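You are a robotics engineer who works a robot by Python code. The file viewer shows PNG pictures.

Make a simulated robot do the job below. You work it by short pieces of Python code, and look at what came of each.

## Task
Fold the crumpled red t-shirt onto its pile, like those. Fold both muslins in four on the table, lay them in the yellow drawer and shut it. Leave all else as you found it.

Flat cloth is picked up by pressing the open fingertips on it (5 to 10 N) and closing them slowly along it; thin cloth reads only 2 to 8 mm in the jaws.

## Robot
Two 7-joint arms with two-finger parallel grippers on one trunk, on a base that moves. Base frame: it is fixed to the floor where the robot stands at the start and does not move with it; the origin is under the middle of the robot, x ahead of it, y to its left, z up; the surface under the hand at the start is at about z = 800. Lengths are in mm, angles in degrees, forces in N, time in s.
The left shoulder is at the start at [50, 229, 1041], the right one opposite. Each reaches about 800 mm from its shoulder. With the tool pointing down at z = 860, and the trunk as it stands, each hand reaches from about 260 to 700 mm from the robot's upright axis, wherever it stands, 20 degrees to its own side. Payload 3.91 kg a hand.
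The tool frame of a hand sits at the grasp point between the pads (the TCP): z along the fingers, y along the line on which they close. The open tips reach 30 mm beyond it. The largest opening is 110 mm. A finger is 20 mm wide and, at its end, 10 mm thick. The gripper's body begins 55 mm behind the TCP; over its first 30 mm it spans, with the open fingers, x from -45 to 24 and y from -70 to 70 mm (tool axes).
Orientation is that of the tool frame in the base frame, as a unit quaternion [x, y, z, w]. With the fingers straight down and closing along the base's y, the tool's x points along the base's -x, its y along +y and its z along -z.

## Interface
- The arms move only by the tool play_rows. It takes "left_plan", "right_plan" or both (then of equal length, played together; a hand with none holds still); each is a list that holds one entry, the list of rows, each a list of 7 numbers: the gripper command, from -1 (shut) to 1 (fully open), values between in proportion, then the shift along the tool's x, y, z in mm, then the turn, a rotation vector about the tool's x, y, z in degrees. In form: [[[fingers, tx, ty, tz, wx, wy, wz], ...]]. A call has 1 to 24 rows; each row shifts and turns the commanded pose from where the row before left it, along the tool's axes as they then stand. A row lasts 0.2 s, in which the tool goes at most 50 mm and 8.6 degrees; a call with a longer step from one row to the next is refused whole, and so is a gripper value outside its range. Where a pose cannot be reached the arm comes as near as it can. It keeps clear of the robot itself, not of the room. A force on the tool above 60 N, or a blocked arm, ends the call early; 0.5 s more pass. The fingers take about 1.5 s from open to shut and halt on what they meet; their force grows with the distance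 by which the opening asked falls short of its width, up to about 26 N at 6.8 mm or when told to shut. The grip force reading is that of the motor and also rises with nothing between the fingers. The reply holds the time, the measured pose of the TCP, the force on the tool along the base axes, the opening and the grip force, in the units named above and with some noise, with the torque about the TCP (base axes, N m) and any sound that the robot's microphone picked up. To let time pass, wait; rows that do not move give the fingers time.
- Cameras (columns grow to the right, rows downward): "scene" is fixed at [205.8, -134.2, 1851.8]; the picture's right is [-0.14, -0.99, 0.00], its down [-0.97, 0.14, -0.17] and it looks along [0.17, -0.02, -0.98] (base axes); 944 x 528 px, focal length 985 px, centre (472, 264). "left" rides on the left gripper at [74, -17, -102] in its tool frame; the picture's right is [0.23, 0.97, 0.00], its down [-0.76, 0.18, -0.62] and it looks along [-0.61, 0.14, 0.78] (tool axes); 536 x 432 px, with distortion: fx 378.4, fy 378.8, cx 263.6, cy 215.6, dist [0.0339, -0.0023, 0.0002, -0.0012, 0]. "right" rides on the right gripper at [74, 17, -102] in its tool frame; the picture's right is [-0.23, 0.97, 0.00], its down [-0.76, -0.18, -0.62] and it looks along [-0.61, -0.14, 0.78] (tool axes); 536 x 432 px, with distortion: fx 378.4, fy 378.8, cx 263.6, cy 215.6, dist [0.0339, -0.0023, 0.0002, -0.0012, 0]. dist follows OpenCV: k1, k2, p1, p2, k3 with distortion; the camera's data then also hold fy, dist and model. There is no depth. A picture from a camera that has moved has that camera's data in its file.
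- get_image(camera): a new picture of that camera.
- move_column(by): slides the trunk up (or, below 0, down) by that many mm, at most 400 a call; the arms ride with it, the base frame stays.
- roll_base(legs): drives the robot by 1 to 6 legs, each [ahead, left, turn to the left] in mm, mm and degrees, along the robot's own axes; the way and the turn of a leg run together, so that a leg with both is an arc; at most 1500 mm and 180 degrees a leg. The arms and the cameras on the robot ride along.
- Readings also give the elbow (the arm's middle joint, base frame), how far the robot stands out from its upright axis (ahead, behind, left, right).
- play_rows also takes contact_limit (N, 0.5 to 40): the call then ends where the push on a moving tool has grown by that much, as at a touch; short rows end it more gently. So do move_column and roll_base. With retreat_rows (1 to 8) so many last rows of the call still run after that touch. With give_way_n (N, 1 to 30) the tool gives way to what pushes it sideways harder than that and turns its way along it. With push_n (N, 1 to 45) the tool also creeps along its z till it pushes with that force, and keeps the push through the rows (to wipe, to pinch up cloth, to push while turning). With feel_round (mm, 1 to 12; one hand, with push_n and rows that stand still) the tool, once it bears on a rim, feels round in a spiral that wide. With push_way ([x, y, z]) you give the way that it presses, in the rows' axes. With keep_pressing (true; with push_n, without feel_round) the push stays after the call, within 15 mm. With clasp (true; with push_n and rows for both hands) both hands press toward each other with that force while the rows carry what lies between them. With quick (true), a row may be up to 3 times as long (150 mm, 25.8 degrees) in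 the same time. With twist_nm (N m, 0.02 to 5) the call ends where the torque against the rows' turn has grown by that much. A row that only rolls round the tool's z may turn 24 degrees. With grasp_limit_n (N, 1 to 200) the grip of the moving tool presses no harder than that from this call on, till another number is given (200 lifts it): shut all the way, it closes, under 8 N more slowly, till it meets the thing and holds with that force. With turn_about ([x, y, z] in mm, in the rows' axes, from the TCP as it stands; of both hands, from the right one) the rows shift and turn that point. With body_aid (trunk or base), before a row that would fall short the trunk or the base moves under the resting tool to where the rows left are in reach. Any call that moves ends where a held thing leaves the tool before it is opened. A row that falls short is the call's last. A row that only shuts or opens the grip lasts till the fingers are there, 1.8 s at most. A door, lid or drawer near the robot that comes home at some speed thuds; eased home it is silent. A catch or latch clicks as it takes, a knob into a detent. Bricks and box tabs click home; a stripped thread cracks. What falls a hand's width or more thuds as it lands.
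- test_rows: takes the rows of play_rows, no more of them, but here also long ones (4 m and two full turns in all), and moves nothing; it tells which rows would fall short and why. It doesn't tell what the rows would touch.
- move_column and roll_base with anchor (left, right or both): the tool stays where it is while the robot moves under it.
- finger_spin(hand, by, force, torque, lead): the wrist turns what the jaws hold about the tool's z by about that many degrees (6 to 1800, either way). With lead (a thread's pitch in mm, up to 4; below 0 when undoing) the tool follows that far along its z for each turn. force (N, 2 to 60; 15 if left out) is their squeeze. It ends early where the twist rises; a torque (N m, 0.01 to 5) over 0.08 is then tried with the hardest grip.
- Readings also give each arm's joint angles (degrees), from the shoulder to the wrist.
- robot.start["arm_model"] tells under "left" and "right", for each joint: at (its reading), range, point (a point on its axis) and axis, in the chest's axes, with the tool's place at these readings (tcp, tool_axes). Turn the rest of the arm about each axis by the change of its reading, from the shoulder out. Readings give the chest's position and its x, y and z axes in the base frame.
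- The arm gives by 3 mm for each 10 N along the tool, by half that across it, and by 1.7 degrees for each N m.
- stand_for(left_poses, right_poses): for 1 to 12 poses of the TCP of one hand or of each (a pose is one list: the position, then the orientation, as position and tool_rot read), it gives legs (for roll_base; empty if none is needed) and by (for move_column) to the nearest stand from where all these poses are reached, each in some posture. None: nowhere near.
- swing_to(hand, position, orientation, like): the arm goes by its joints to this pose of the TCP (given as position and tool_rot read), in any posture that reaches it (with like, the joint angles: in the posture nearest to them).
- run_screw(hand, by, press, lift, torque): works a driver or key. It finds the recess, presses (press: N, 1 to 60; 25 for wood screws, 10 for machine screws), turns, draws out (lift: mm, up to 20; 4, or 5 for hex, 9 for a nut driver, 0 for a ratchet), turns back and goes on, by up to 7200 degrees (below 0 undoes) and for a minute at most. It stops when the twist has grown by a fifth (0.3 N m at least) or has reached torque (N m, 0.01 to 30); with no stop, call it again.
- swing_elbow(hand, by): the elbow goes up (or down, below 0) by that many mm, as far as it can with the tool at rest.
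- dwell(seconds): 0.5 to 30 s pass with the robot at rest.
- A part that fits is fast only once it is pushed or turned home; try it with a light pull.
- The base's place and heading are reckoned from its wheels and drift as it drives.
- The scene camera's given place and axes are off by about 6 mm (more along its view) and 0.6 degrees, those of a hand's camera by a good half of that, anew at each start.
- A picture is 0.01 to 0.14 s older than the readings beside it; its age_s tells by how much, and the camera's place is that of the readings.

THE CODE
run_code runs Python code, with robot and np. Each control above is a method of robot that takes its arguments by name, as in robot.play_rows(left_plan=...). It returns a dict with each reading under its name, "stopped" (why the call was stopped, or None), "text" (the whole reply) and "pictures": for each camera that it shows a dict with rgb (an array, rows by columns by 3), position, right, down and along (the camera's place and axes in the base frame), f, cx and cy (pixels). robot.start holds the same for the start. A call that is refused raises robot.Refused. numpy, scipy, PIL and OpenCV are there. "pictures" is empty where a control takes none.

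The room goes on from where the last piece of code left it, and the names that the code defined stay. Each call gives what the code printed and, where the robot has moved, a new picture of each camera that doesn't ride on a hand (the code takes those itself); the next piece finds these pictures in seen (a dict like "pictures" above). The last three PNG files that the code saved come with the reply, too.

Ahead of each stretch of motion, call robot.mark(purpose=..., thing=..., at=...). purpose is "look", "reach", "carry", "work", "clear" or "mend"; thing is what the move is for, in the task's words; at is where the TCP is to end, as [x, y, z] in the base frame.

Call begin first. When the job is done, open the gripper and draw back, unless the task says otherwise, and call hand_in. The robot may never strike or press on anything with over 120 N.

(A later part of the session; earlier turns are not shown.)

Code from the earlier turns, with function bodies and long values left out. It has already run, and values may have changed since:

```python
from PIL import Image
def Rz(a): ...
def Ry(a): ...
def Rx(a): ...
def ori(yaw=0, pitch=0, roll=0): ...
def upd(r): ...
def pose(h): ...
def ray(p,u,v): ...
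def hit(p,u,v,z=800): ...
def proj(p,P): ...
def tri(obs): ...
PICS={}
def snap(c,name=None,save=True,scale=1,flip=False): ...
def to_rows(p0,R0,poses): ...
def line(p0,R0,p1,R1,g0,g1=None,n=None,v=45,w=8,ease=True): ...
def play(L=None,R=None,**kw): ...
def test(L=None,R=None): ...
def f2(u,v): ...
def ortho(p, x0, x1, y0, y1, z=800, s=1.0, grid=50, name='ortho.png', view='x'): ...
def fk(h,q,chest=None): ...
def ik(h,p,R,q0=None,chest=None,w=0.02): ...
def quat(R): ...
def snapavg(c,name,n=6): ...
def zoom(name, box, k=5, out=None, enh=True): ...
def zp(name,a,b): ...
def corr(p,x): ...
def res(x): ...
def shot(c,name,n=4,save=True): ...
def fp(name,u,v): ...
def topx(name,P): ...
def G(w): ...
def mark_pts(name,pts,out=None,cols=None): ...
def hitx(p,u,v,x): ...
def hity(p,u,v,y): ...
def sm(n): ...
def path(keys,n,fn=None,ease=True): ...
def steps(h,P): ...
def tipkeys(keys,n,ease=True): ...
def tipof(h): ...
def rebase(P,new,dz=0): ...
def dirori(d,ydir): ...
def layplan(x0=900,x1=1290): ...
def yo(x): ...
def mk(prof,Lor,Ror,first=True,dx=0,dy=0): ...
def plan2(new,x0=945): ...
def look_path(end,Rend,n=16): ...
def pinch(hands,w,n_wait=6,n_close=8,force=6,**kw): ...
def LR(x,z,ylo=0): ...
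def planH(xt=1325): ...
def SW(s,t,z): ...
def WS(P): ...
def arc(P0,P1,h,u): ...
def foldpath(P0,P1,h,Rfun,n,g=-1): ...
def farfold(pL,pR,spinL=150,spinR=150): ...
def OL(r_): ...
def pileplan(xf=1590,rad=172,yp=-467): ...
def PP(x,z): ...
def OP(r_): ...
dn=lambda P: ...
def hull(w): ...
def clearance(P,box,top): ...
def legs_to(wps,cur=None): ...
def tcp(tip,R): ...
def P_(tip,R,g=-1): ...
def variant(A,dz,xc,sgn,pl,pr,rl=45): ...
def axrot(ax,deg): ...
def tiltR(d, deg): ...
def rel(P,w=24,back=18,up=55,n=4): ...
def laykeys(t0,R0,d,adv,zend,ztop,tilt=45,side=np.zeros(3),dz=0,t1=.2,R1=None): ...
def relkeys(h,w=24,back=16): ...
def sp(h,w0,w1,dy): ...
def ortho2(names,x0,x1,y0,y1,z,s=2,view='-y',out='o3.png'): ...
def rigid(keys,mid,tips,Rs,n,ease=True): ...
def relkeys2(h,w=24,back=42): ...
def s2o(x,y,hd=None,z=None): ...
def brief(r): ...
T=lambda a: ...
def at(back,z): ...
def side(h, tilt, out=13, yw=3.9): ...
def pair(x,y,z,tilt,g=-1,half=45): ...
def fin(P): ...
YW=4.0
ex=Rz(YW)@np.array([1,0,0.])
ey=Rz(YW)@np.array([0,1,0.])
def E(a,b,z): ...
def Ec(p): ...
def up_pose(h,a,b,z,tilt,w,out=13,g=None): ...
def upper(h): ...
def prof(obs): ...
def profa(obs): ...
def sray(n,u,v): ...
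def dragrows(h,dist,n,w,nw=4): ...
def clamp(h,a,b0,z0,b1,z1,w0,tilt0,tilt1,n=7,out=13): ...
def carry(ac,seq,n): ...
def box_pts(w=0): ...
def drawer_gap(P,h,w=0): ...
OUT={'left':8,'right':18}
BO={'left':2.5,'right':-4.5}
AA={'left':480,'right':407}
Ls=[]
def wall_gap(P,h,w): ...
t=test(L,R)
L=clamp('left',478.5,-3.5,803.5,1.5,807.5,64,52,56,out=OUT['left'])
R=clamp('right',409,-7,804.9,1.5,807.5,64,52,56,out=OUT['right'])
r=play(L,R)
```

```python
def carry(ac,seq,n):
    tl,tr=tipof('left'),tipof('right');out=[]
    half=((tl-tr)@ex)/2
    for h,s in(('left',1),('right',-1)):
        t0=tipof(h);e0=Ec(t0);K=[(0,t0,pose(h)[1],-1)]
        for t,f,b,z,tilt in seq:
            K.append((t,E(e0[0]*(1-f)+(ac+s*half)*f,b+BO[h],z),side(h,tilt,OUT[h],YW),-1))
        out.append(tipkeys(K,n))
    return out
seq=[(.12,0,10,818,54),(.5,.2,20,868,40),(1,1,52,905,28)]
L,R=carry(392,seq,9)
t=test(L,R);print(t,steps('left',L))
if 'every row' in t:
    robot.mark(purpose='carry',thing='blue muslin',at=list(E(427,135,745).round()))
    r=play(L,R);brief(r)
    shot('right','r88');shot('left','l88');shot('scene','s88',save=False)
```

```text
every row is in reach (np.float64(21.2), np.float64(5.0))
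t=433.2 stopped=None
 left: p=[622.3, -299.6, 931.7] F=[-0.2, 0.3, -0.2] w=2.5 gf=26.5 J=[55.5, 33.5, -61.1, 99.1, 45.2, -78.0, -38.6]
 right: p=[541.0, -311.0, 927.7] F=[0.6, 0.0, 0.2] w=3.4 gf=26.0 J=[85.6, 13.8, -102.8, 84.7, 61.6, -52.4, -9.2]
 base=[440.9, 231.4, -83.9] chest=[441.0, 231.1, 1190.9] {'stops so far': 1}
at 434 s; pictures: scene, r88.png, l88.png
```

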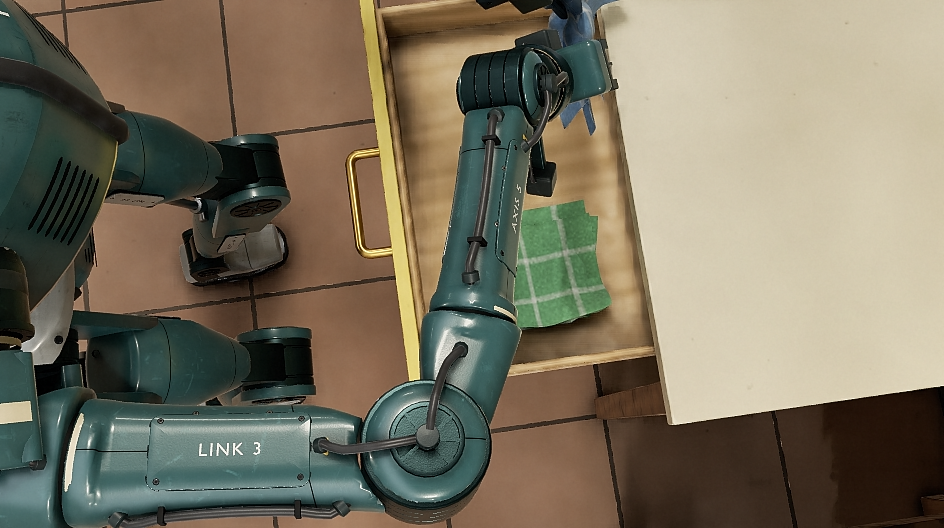

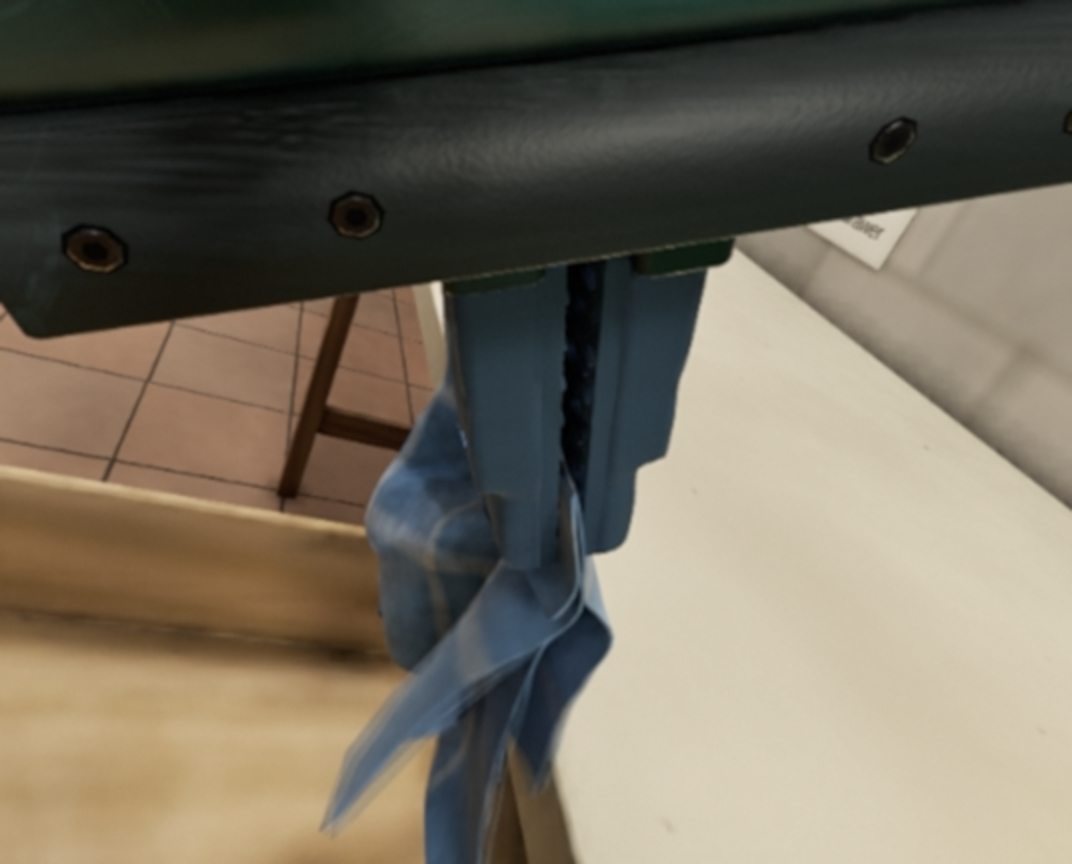

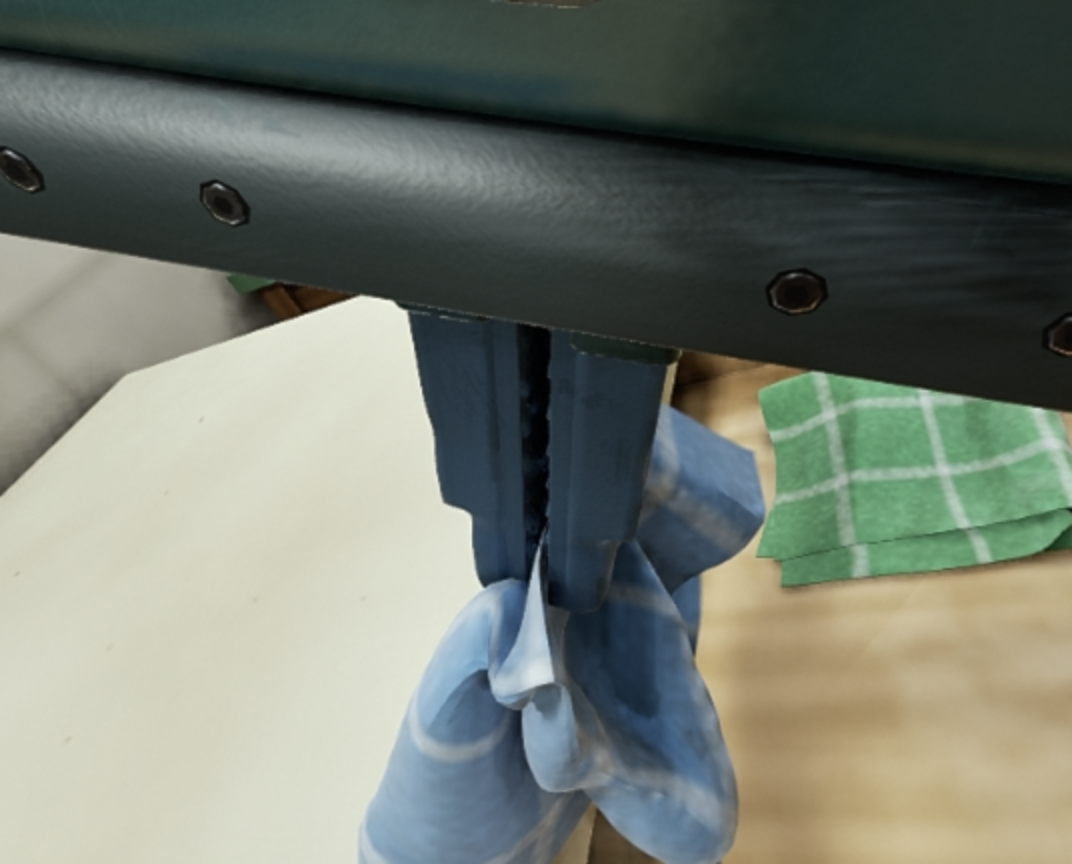

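```python
r=upd(robot.dwell(seconds=1.0));brief(r)
shot('right','r89');shot('left','l89');shot('scene','s89',save=False)
Image.fromarray(PICS['s89']['rgb']).crop((480,0,680,180)).resize((1000,900),Image.BICUBIC).save('z.png')
```

```text
t=434.9 stopped=None
 left: p=[622.3, -299.6, 931.6] F=[-0.2, 0.4, -0.2] w=2.5 gf=26.3 J=[55.5, 33.5, -61.1, 99.1, 45.2, -78.0, -38.6]
 right: p=[540.8, -311.3, 927.3] F=[0.6, 0.0, 0.0] w=3.4 gf=25.6 J=[85.5, 13.8, -102.8, 84.7, 61.5, -52.3, -9.1]
 base=[440.9, 231.4, -83.9] chest=[440.9, 231.1, 1190.9] {'left_mean force': [-0.2, 0.34, -0.13], 'right_mean force': [0.55, 0.04, 0.03], 'stops so far': 1}
at 435 s; pictures: scene, r89.png, l89.png, z.png
```

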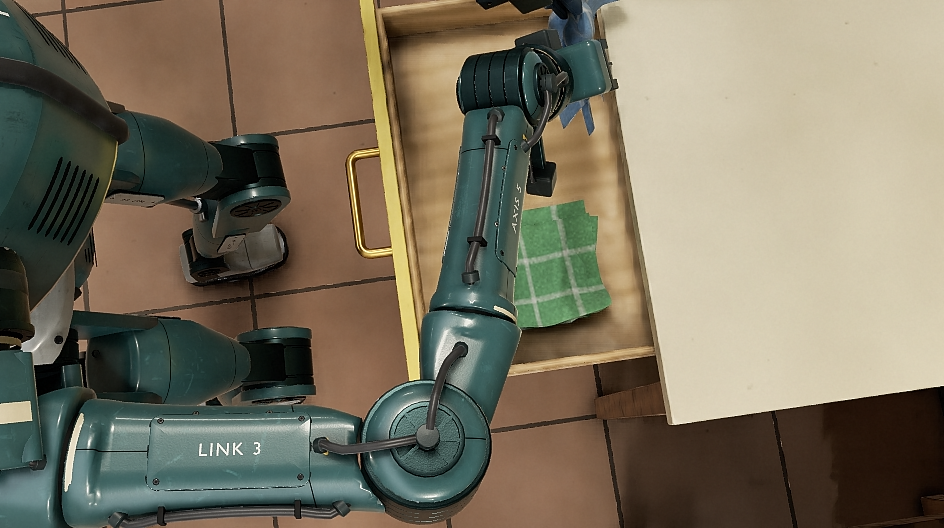

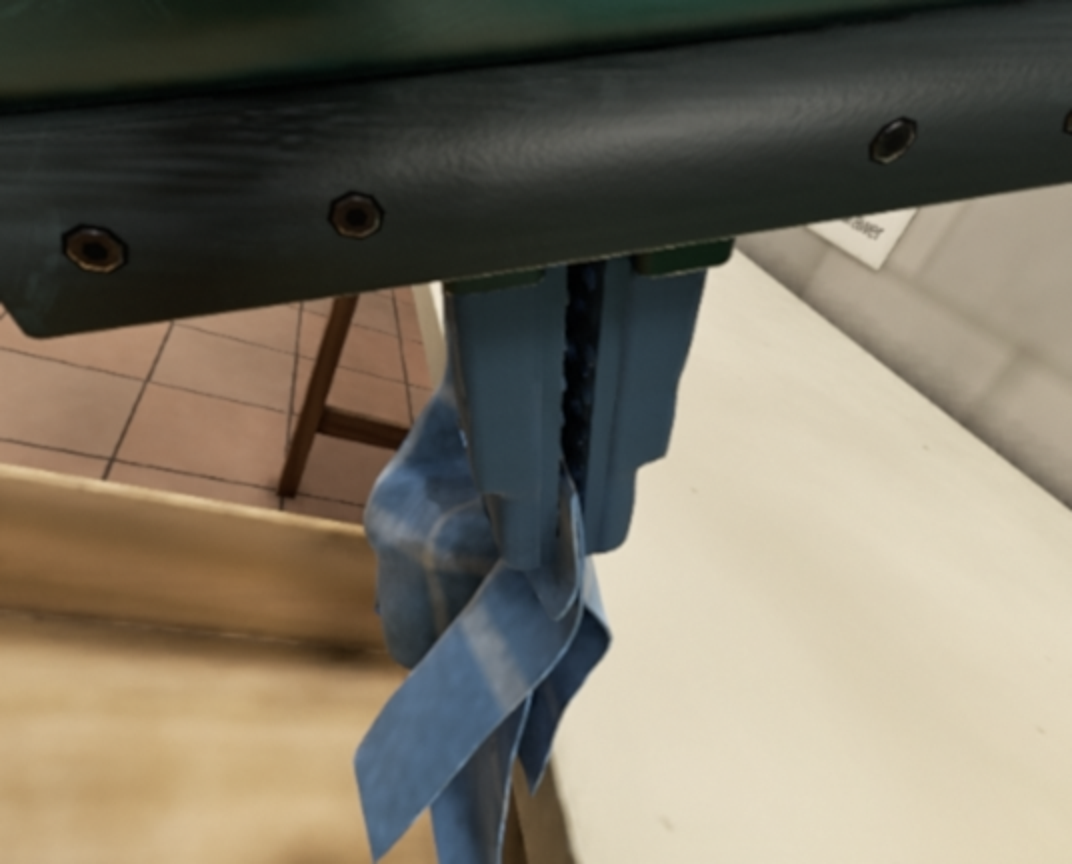

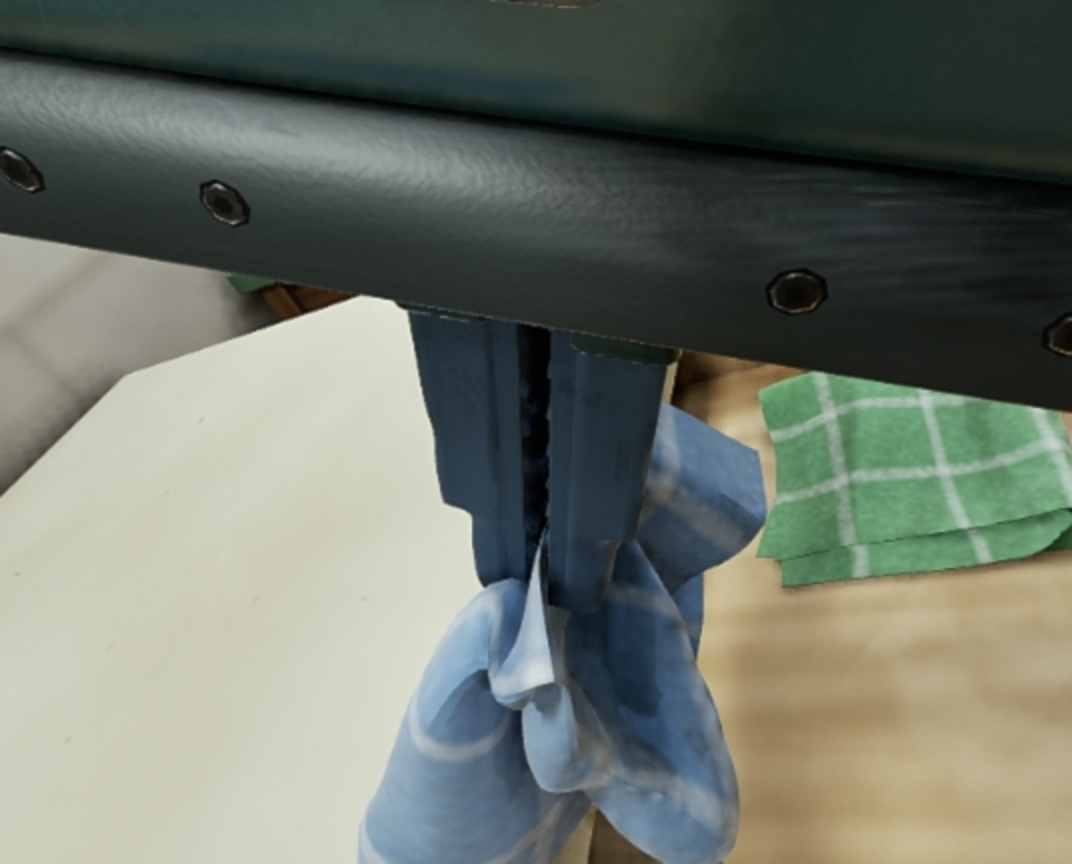

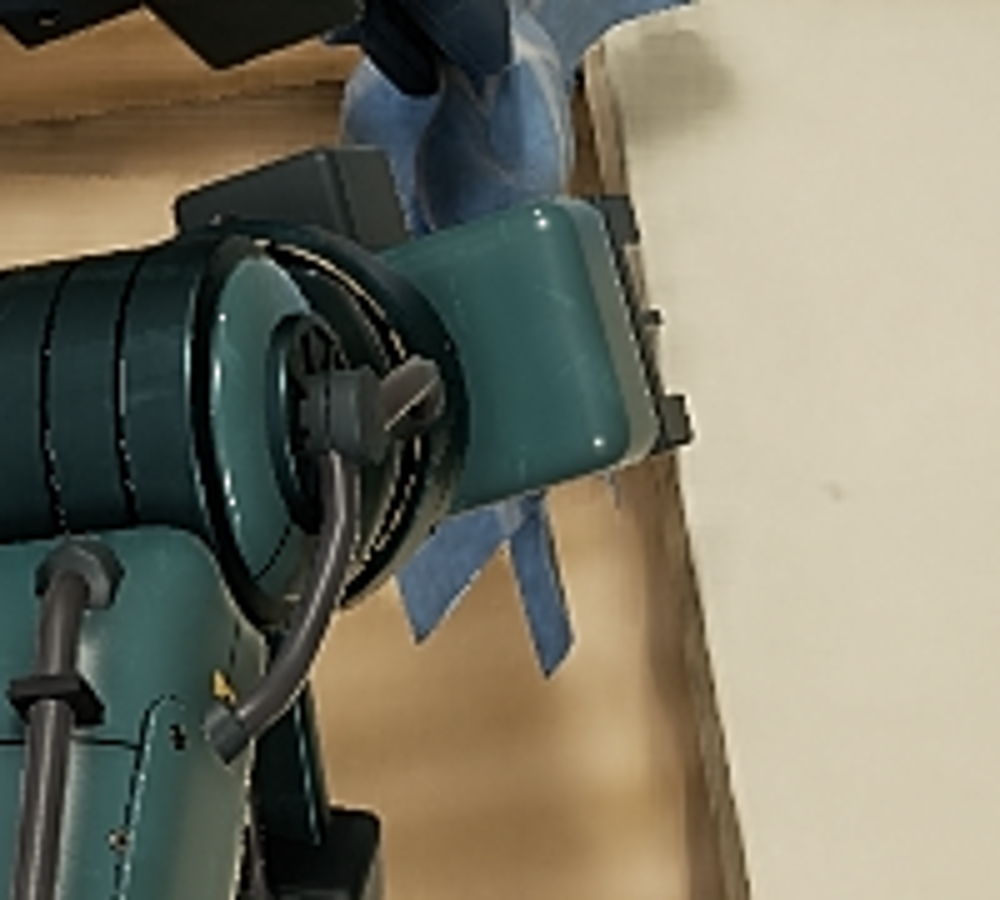

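```python
seq=[(.12,1,72,890,28),(.25,1,66,858,31),(.42,1,29,829,35),(.58,1,62,805,35),(.8,1,99,763,32),(1,1,134,720,26)]
L,R=carry(392,seq,20)
print(steps('left',L),steps('right',R),drawer_gap(L,'left'),drawer_gap(R,'right'),wall_gap(L,'left',0));t=test(L,R);print(t)
if 'every row' in t:
    r=play(L,R);brief(r)
    shot('right','r90');shot('left','l90');shot('scene','s90',save=False)
    Image.fromarray(PICS['s90']['rgb']).crop((420,0,660,220)).resize((960,880),Image.BICUBIC).save('z.png')
```

```text
(np.float64(17.9), np.float64(1.6)) (np.float64(17.9), np.float64(1.6)) 10.5 10.4 30.6
every row is in reach
t=439.3 stopped=None
 left: p=[615.9, -215.2, 747.2] F=[-0.3, 0.3, 0.0] w=2.5 gf=26.6 J=[34.7, 35.3, -68.7, 96.5, 27.3, -59.5, -31.3]
 right: p=[535.0, -228.7, 745.0] F=[0.3, 0.0, 0.3] w=3.6 gf=26.0 J=[65.5, 10.5, -112.2, 81.1, 34.3, -44.1, 9.7]
 base=[440.9, 231.4, -83.9] chest=[440.8, 231.1, 1190.3] {'stops so far': 1}
at 439 s; pictures: scene, r90.png, l90.png, z.png
```

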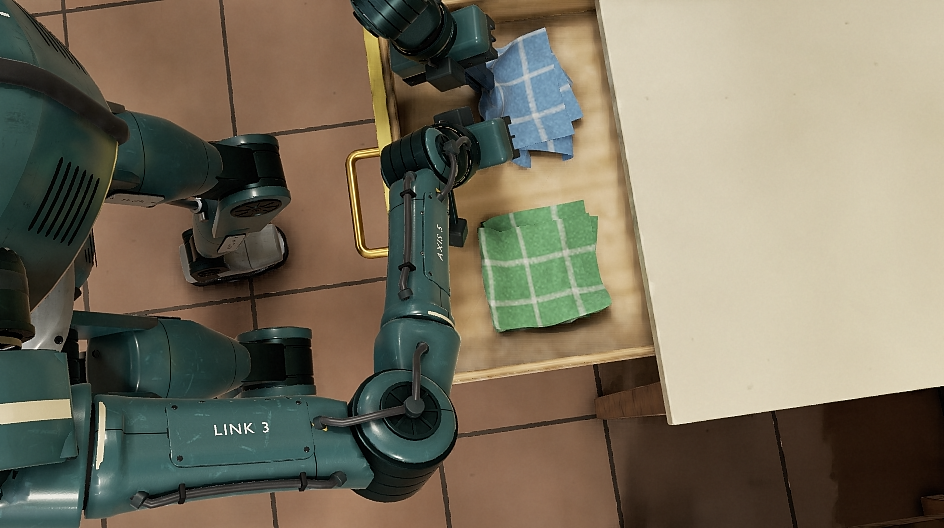

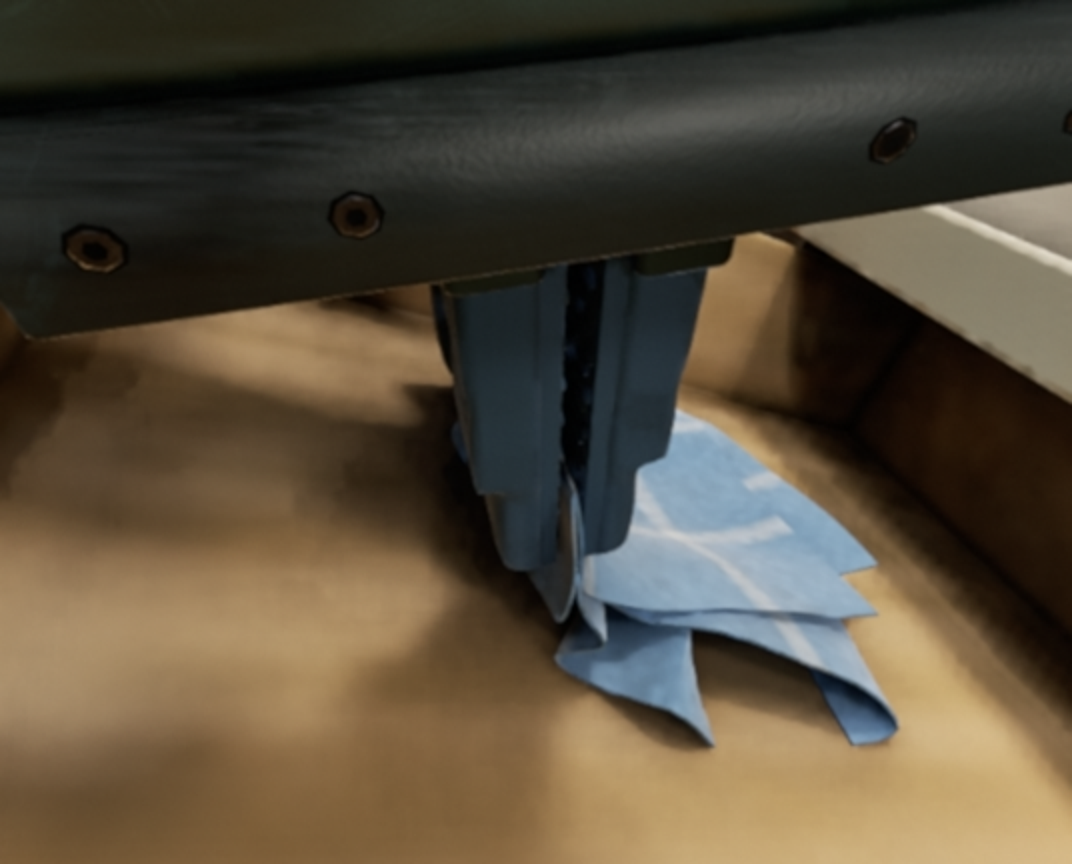

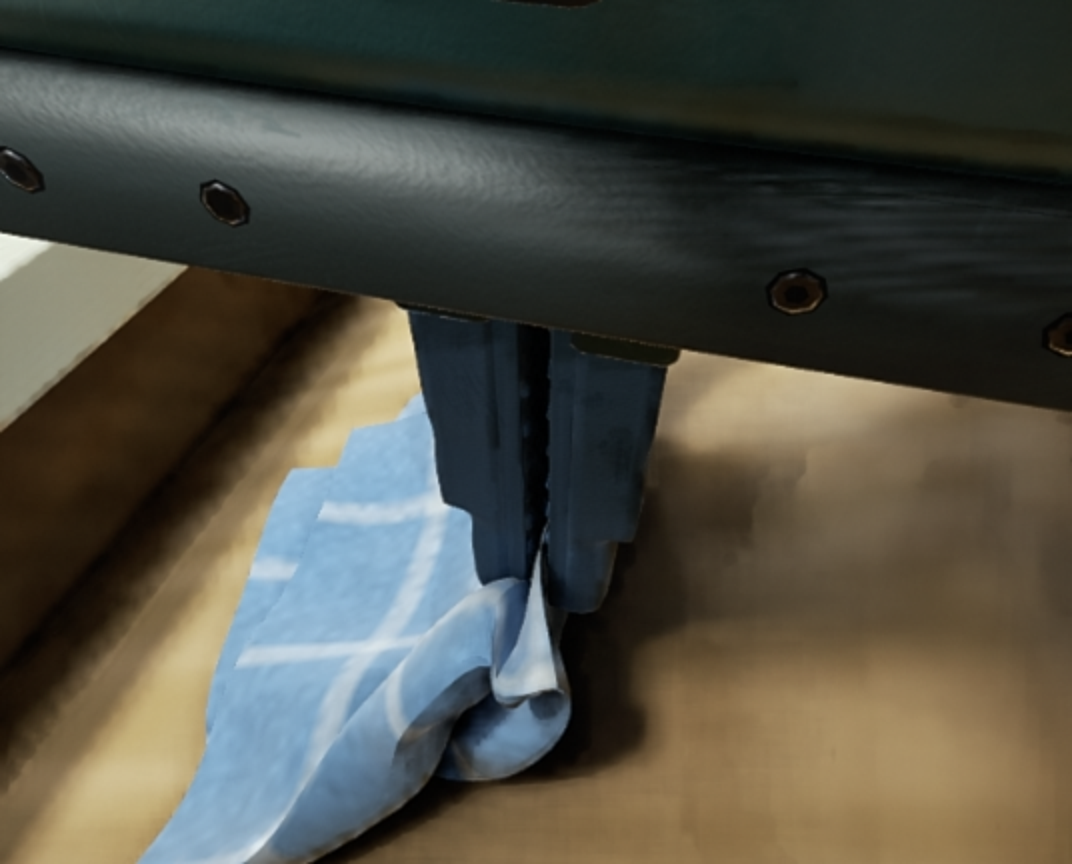

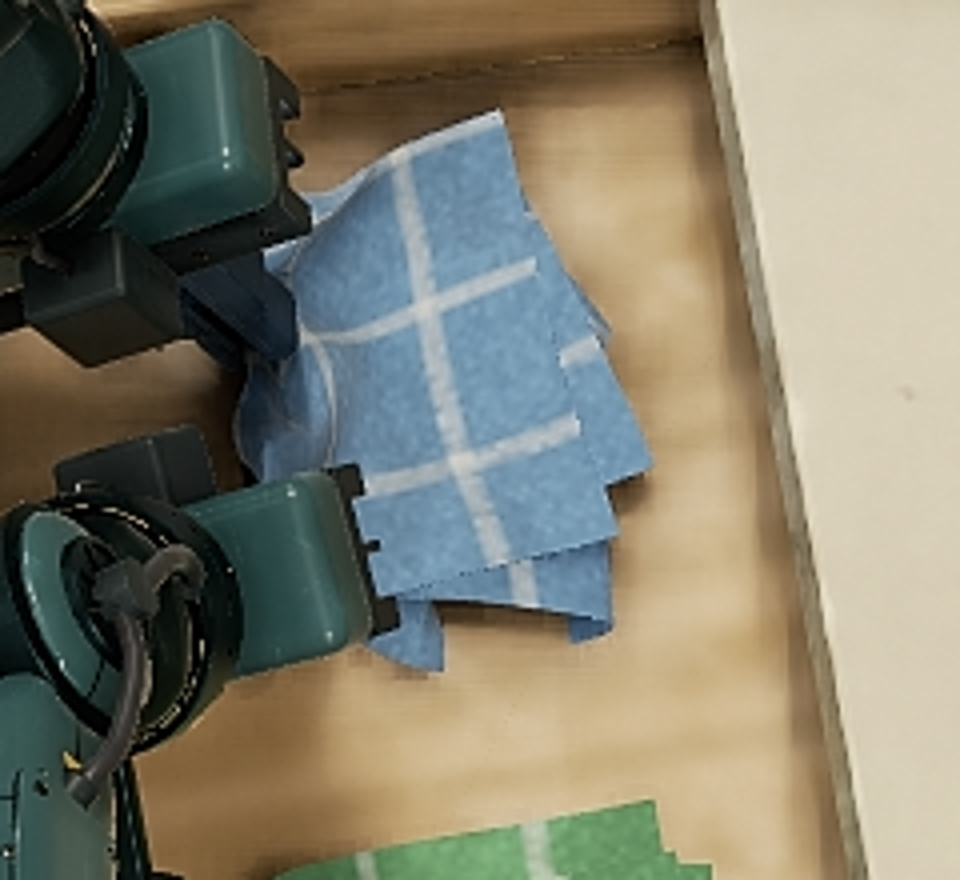

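```python
Ls=[]
for h,pe,Re in(('left',E(490,120,900),side('left',8,14,YW)),('right',E(300,120,860),side('right',8,6,YW))):
    t0=tipof(h);e0=Ec(t0);R0=pose(h)[1];a=e0[0]
    K=[(0,t0,R0,G(26)),(.16,E(a,135+BO[h],732),R0,G(30)),(.34,E(a,150+BO[h],750),R0,G(30)),(.58,E(a*.8+Ec(pe)[0]*.2,156+BO[h],795),side(h,22,OUT[h],YW),G(36)),(1,pe,Re,G(40))]
    Ls.append([(*pose(h),G(22))]+tipkeys(K,12))
L,R=Ls
print(steps('left',L),steps('right',R),drawer_gap(L,'left',30),drawer_gap(R,'right',30));t=test(L,R);print(t)
if 'every row' in t:
    robot.mark(purpose='mend',thing='blue muslin',at=list(R[-1][0].round()))
    r=play(L,R);brief(r)
    shot('right','r91');shot('left','l91');shot('scene','s91',save=False)
    Image.fromarray(PICS['s91']['rgb']).crop((420,0,660,220)).resize((960,880),Image.BICUBIC).save('z.png')
```

```text
(np.float64(31.2), np.float64(3.5)) (np.float64(21.1), np.float64(4.2)) 8.3 5.6
every row is in reach
t=442.8 stopped=None
 left: p=[685.7, -236.6, 928.9] F=[-0.3, 0.3, 0.1] w=39.5 gf=0.2 J=[54.5, 45.0, -55.9, 99.3, 72.1, -85.0, -48.4]
 right: p=[486.7, -250.0, 890.7] F=[0.1, 0.0, 0.1] w=40.3 gf=0.0 J=[85.0, 15.7, -103.8, 87.3, 79.2, -67.1, -13.3]
 base=[440.9, 231.4, -83.9] chest=[441.0, 231.2, 1190.2] {'stops so far': 1}
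at 443 s; pictures: scene, r91.png, l91.png, z.png
```

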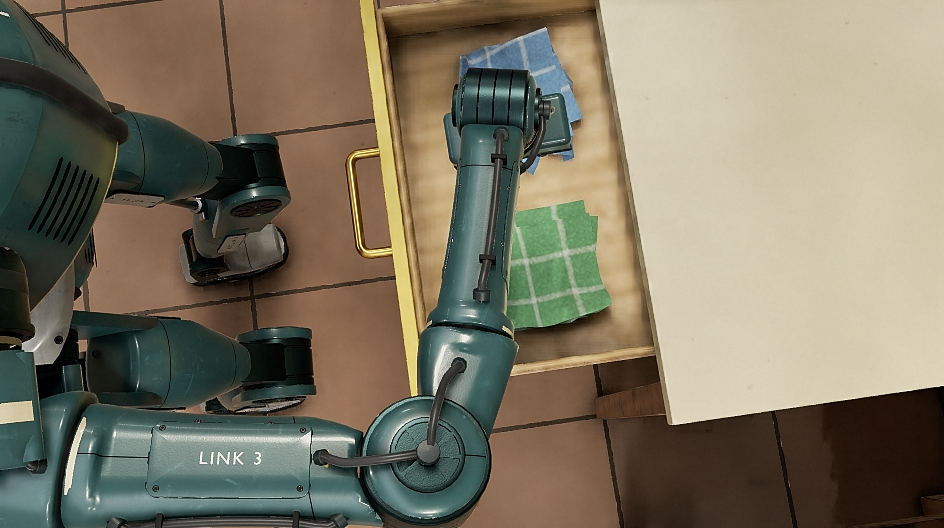

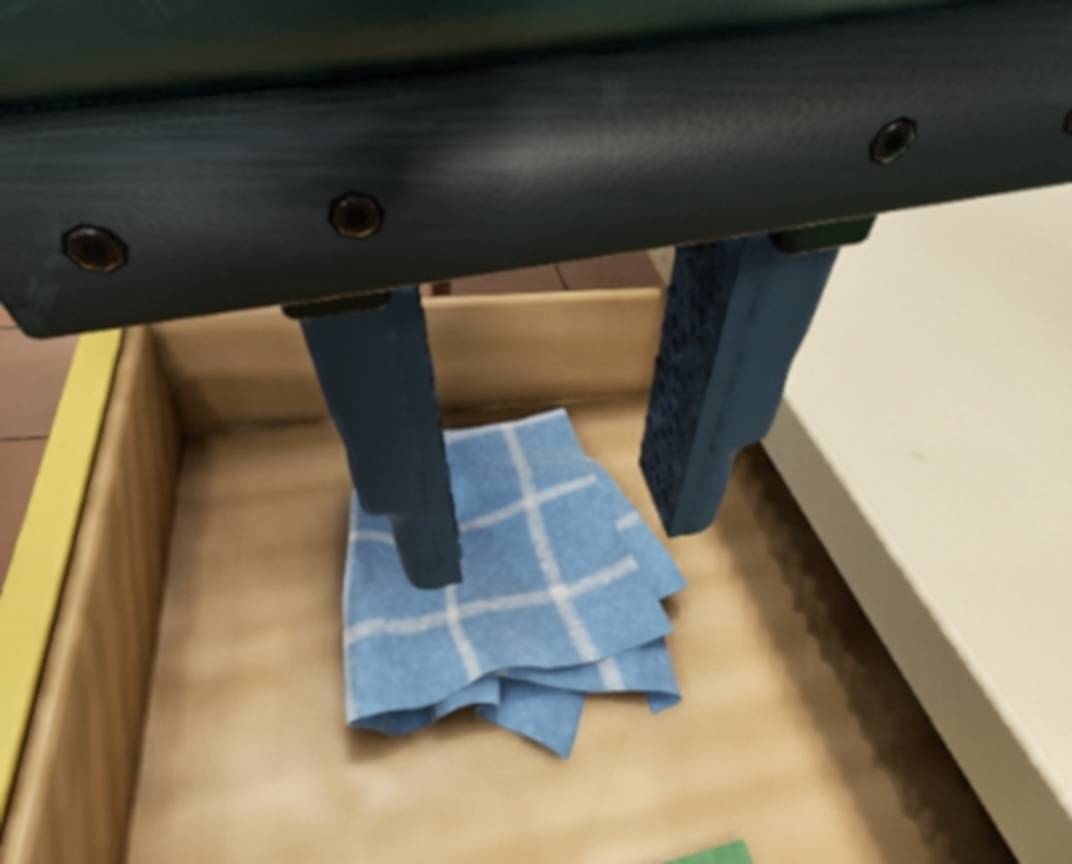

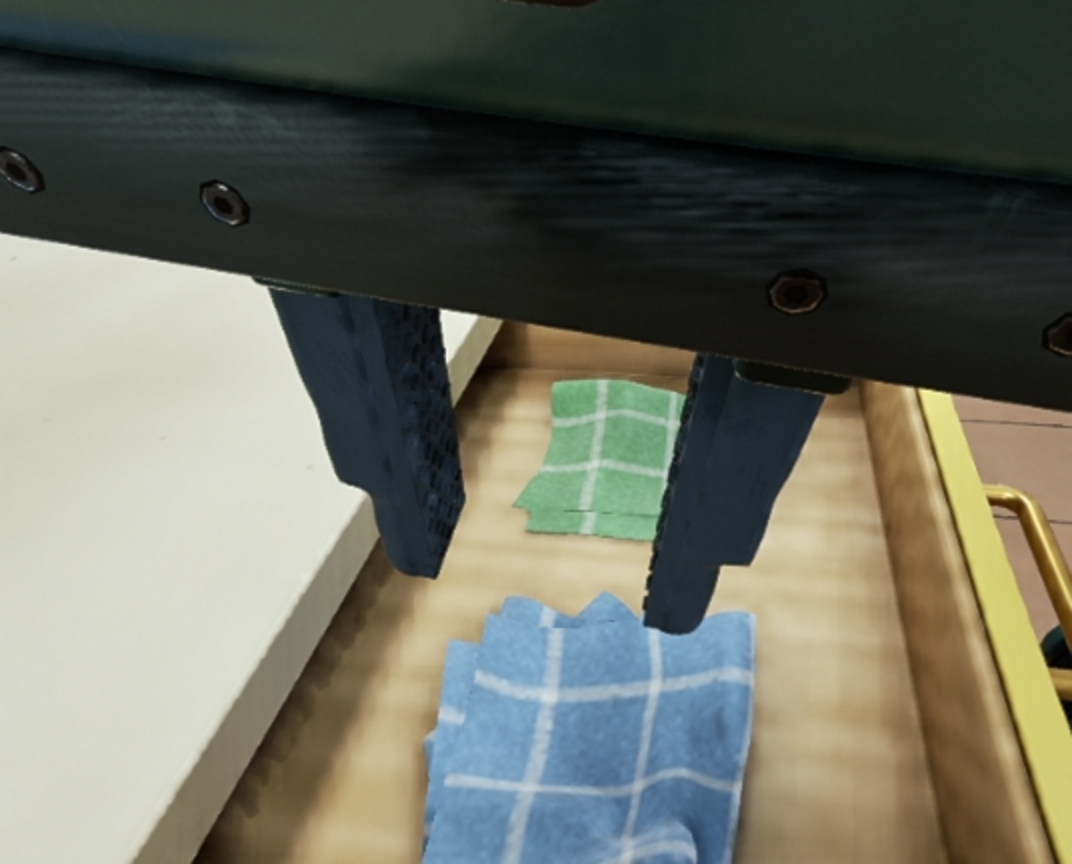

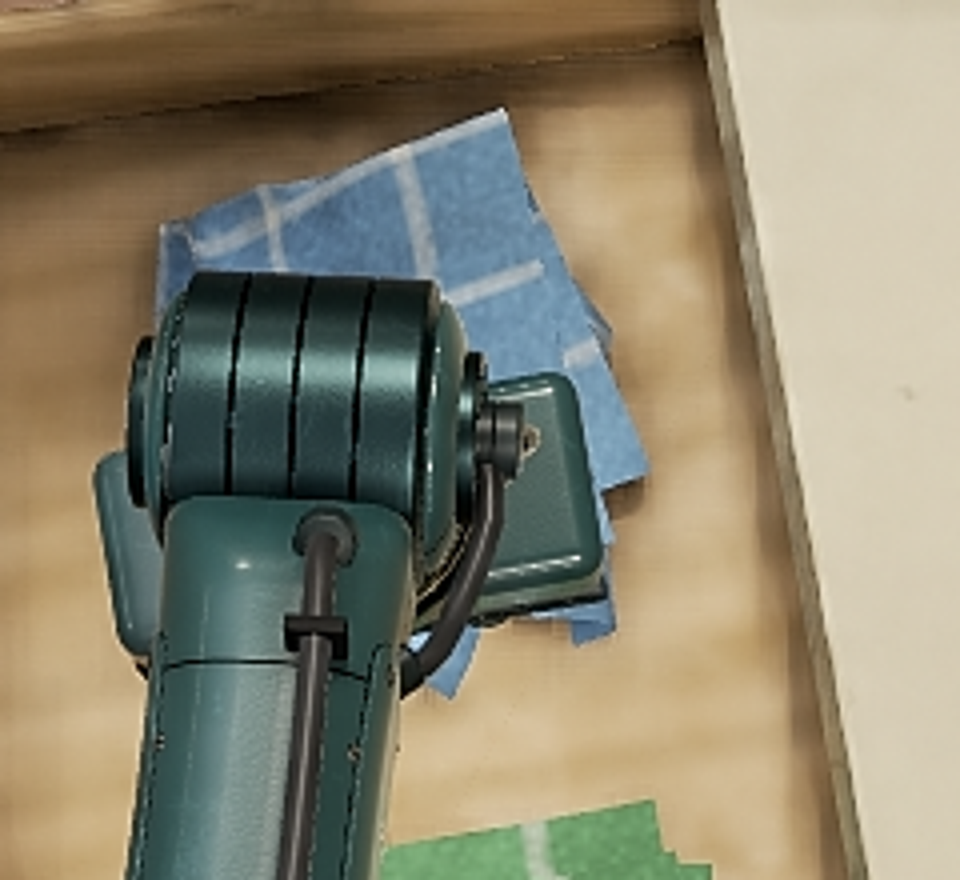

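```python
for nm,a,b in [('B',(568,757),(605,592)),('T',(673,632),(488,614)),('IF',(686,588),(447,641)),('INfold',(681,698),(506,599)),('x1',(558,595),(551,694)),('x2',(530,501),(533,788)),('crease',(348,724),(755,614))]:
    q=tri([fp('r91',*a),fp('l91',*b)]);print(nm,q[0].round(),Ec(q[0]).round(),round(q[1][0],1))
print('B floor',[hit(*fp('r91',u,v),701).round().tolist() for u,v in[(568,757),(583,697),(478,712)]])
print('green',hit(*fp('r91',745,842),703).round())
ortho2(['r91','l91'],470,710,-380,-160,706,3)
```

```text
B [ 506. -279.  697.] [316.  94. 697.] 3.1
T [ 546. -330.  711.] [352.  41. 711.] 2.2
IF [ 566. -343.  711.] [371.  26. 711.] 1.2
INfold [ 524. -329.  698.] [330.  43. 698.] 2.5
x1 [ 575. -288.  699.] [384.  80. 699.] 2.0
x2 [ 624. -282.  705.] [433.  83. 705.] 2.5
crease [ 520. -201.  715.] [335. 171. 715.] 2.5
B floor [[505.0, -281.0, 701.0], [527.0, -292.0, 701.0], [526.0, -250.0, 701.0]]
green [ 469. -337.  703.]
at 443 s; pictures: o3.png
```

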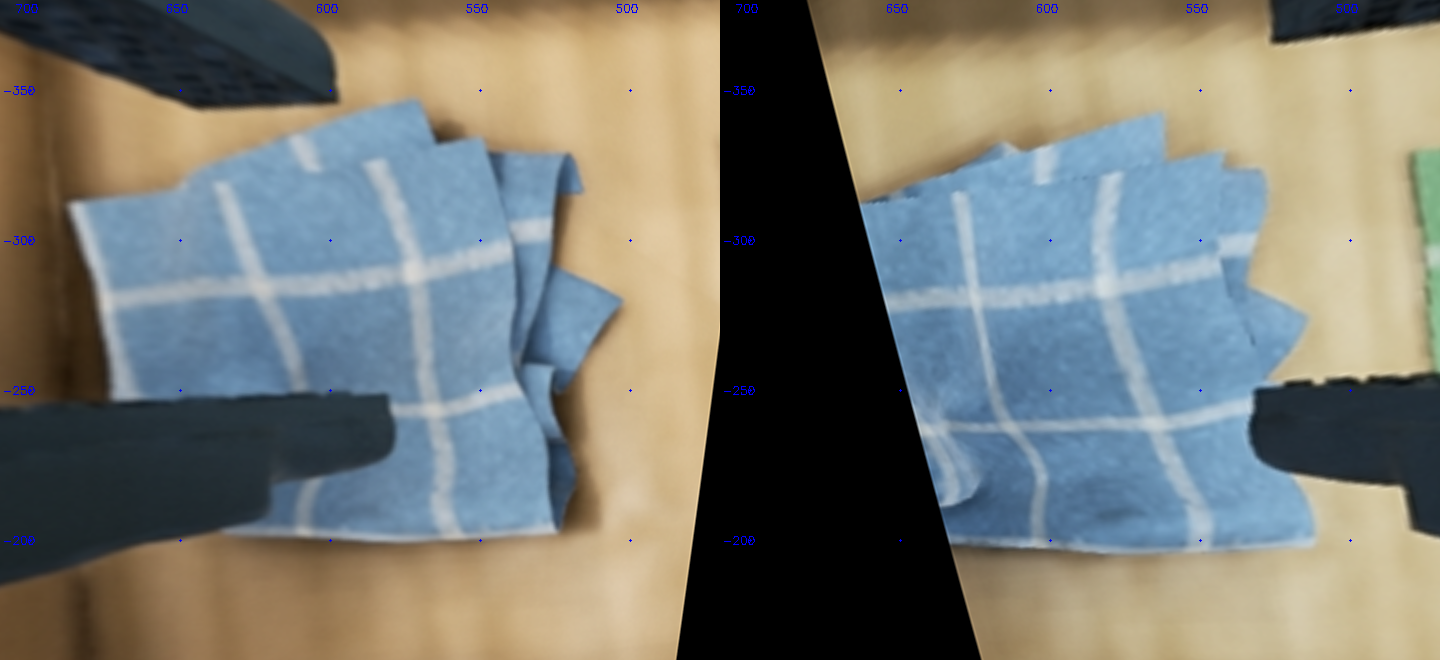

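```python
VB=ori(14,0);pB=np.array([515,-275,707]);g=G(38)
R=tipkeys([(0,tipof('right'),pose('right')[1],G(40)),(.7,pB+[-5,2,45],VB,g),(1,pB,VB,g)],8)
t=test(None,R);print(t,steps('right',R),drawer_gap(R[:-1],'right',38))
if 'every row' in t:
    robot.mark(purpose='mend',thing='blue muslin',at=list(R[-1][0].round()))
    r=play(None,R);brief(r)
    shot('right','r92')
```

```text
every row is in reach (np.float64(25.6), np.float64(3.0)) 16.3
t=445.0 stopped=None
 left: p=[685.7, -236.4, 928.1] F=[-0.3, 0.3, -0.2] w=39.5 gf=0.0 J=[54.4, 45.0, -56.0, 99.4, 71.9, -85.0, -48.3]
 right: p=[515.2, -275.2, 737.0] F=[-0.2, -0.1, 0.3] w=37.4 gf=0.1 J=[66.5, -6.0, -106.5, 40.5, 84.3, -63.5, -46.6]
 base=[440.9, 231.4, -83.9] chest=[440.9, 231.1, 1190.0] {'stops so far': 1}
at 445 s; pictures: scene, r92.png
```

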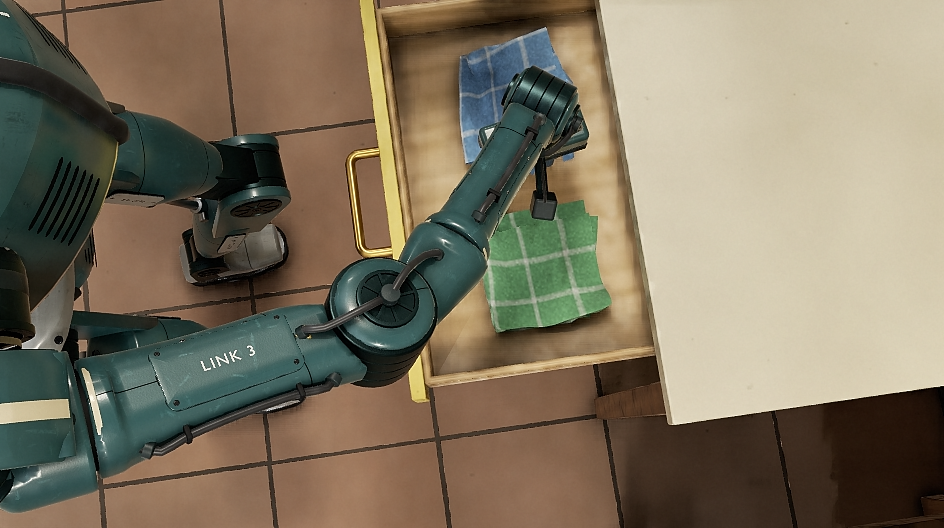

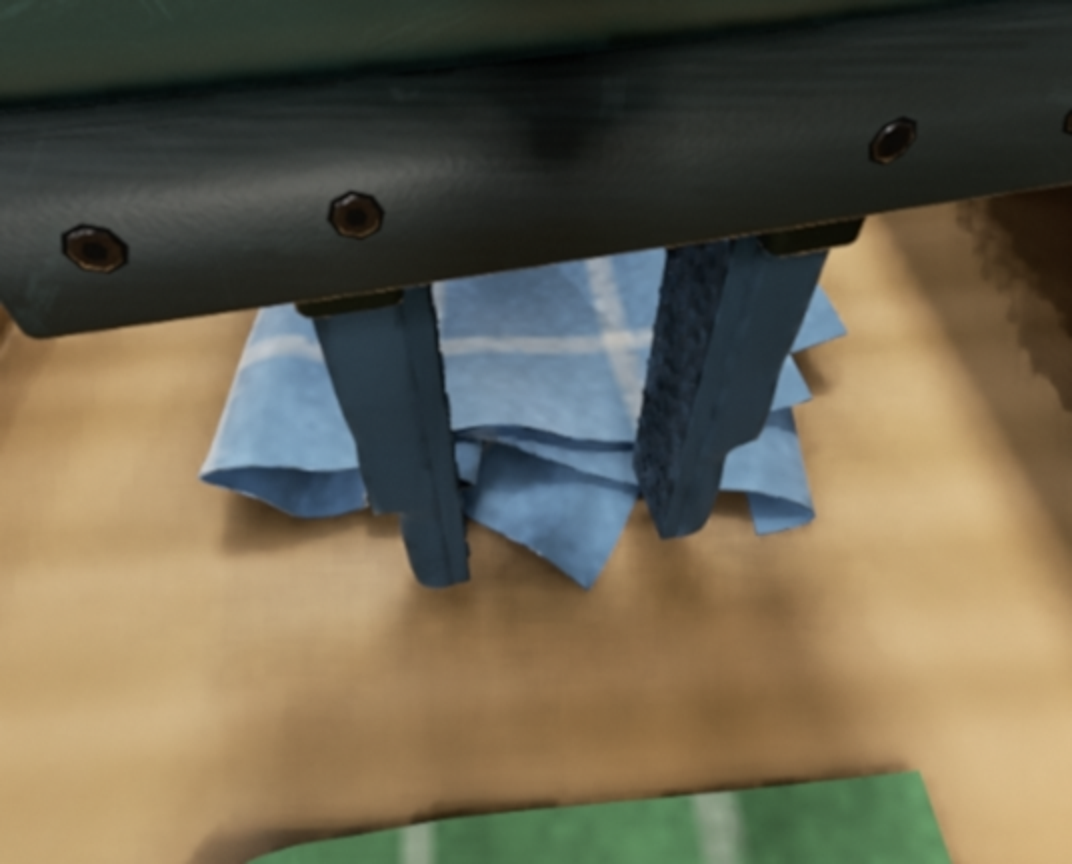

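```python
R=tipkeys([(0,tipof('right'),pose('right')[1],G(38)),(1,[519,-273.5,705],VB,G(33))],2,ease=False)
r=play(None,R)
r=pinch(['right'],33,n_wait=4,n_close=6,force=7);brief(r);print(tipof('right'))
shot('right','r93')
```

```text
t=449.4 stopped=None
 left: p=[685.6, -236.6, 928.5] F=[-0.2, 0.4, -0.1] w=39.5 gf=0.0 J=[54.5, 44.9, -56.0, 99.3, 71.9, -85.0, -48.4]
 right: p=[519.6, -275.5, 725.4] F=[0.2, -1.1, 6.9] w=0.0 gf=20.8 J=[64.5, -8.3, -106.0, 35.8, 83.8, -62.3, -48.5]
 base=[440.9, 231.4, -83.9] chest=[440.8, 231.5, 1190.0] {'left_mean force': [-0.25, 0.34, -0.14], 'right_mean force': [0.09, -0.77, 5.51], 'stops so far': 1}
[ 519.8 -275.7  695.4]
at 449 s; pictures: scene, r93.png
```

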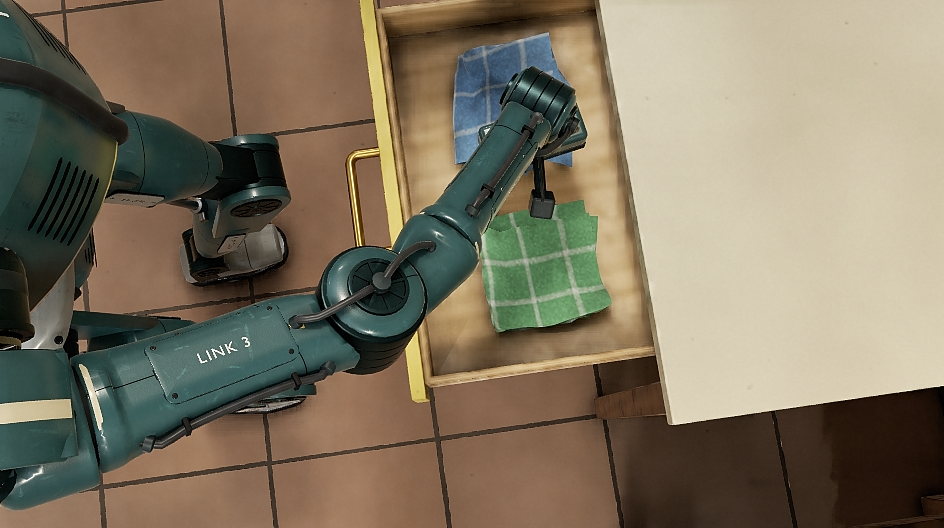

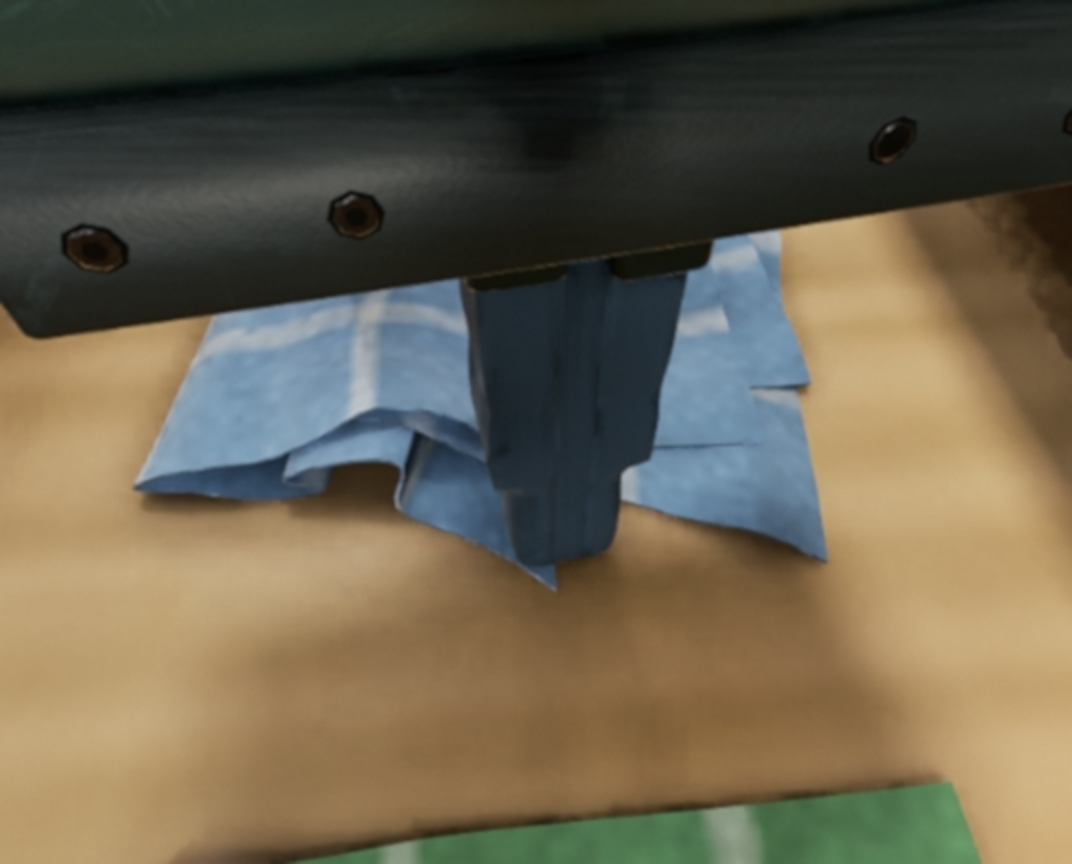

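```python
for u,v in[(827,560),(722,524),(625,499),(765,443),(655,448),(808,383),(800,392),(556,590)]:
    print((u,v),[hit(*fp('r93',u,v),z).round().tolist()[:2] for z in(696,702)],Ec(hit(*fp('r93',u,v),699)).round()[1])
shot('left','l93');ortho2(['r93','l93'],470,710,-380,-160,698,3)
```

```text
(827, 560) [[511.0, -329.0], [508.0, -326.0]] 45.0
(722, 524) [[519.0, -310.0], [515.0, -308.0]] 63.0
(625, 499) [[525.0, -291.0], [521.0, -290.0]] 82.0
(765, 443) [[540.0, -322.0], [535.0, -320.0]] 50.0
(655, 448) [[538.0, -298.0], [533.0, -297.0]] 74.0
(808, 383) [[558.0, -335.0], [552.0, -332.0]] 36.0
(800, 392) [[555.0, -332.0], [549.0, -330.0]] 39.0
(556, 590) [[504.0, -276.0], [501.0, -276.0]] 97.0
at 449 s; pictures: l93.png, o3.png
```

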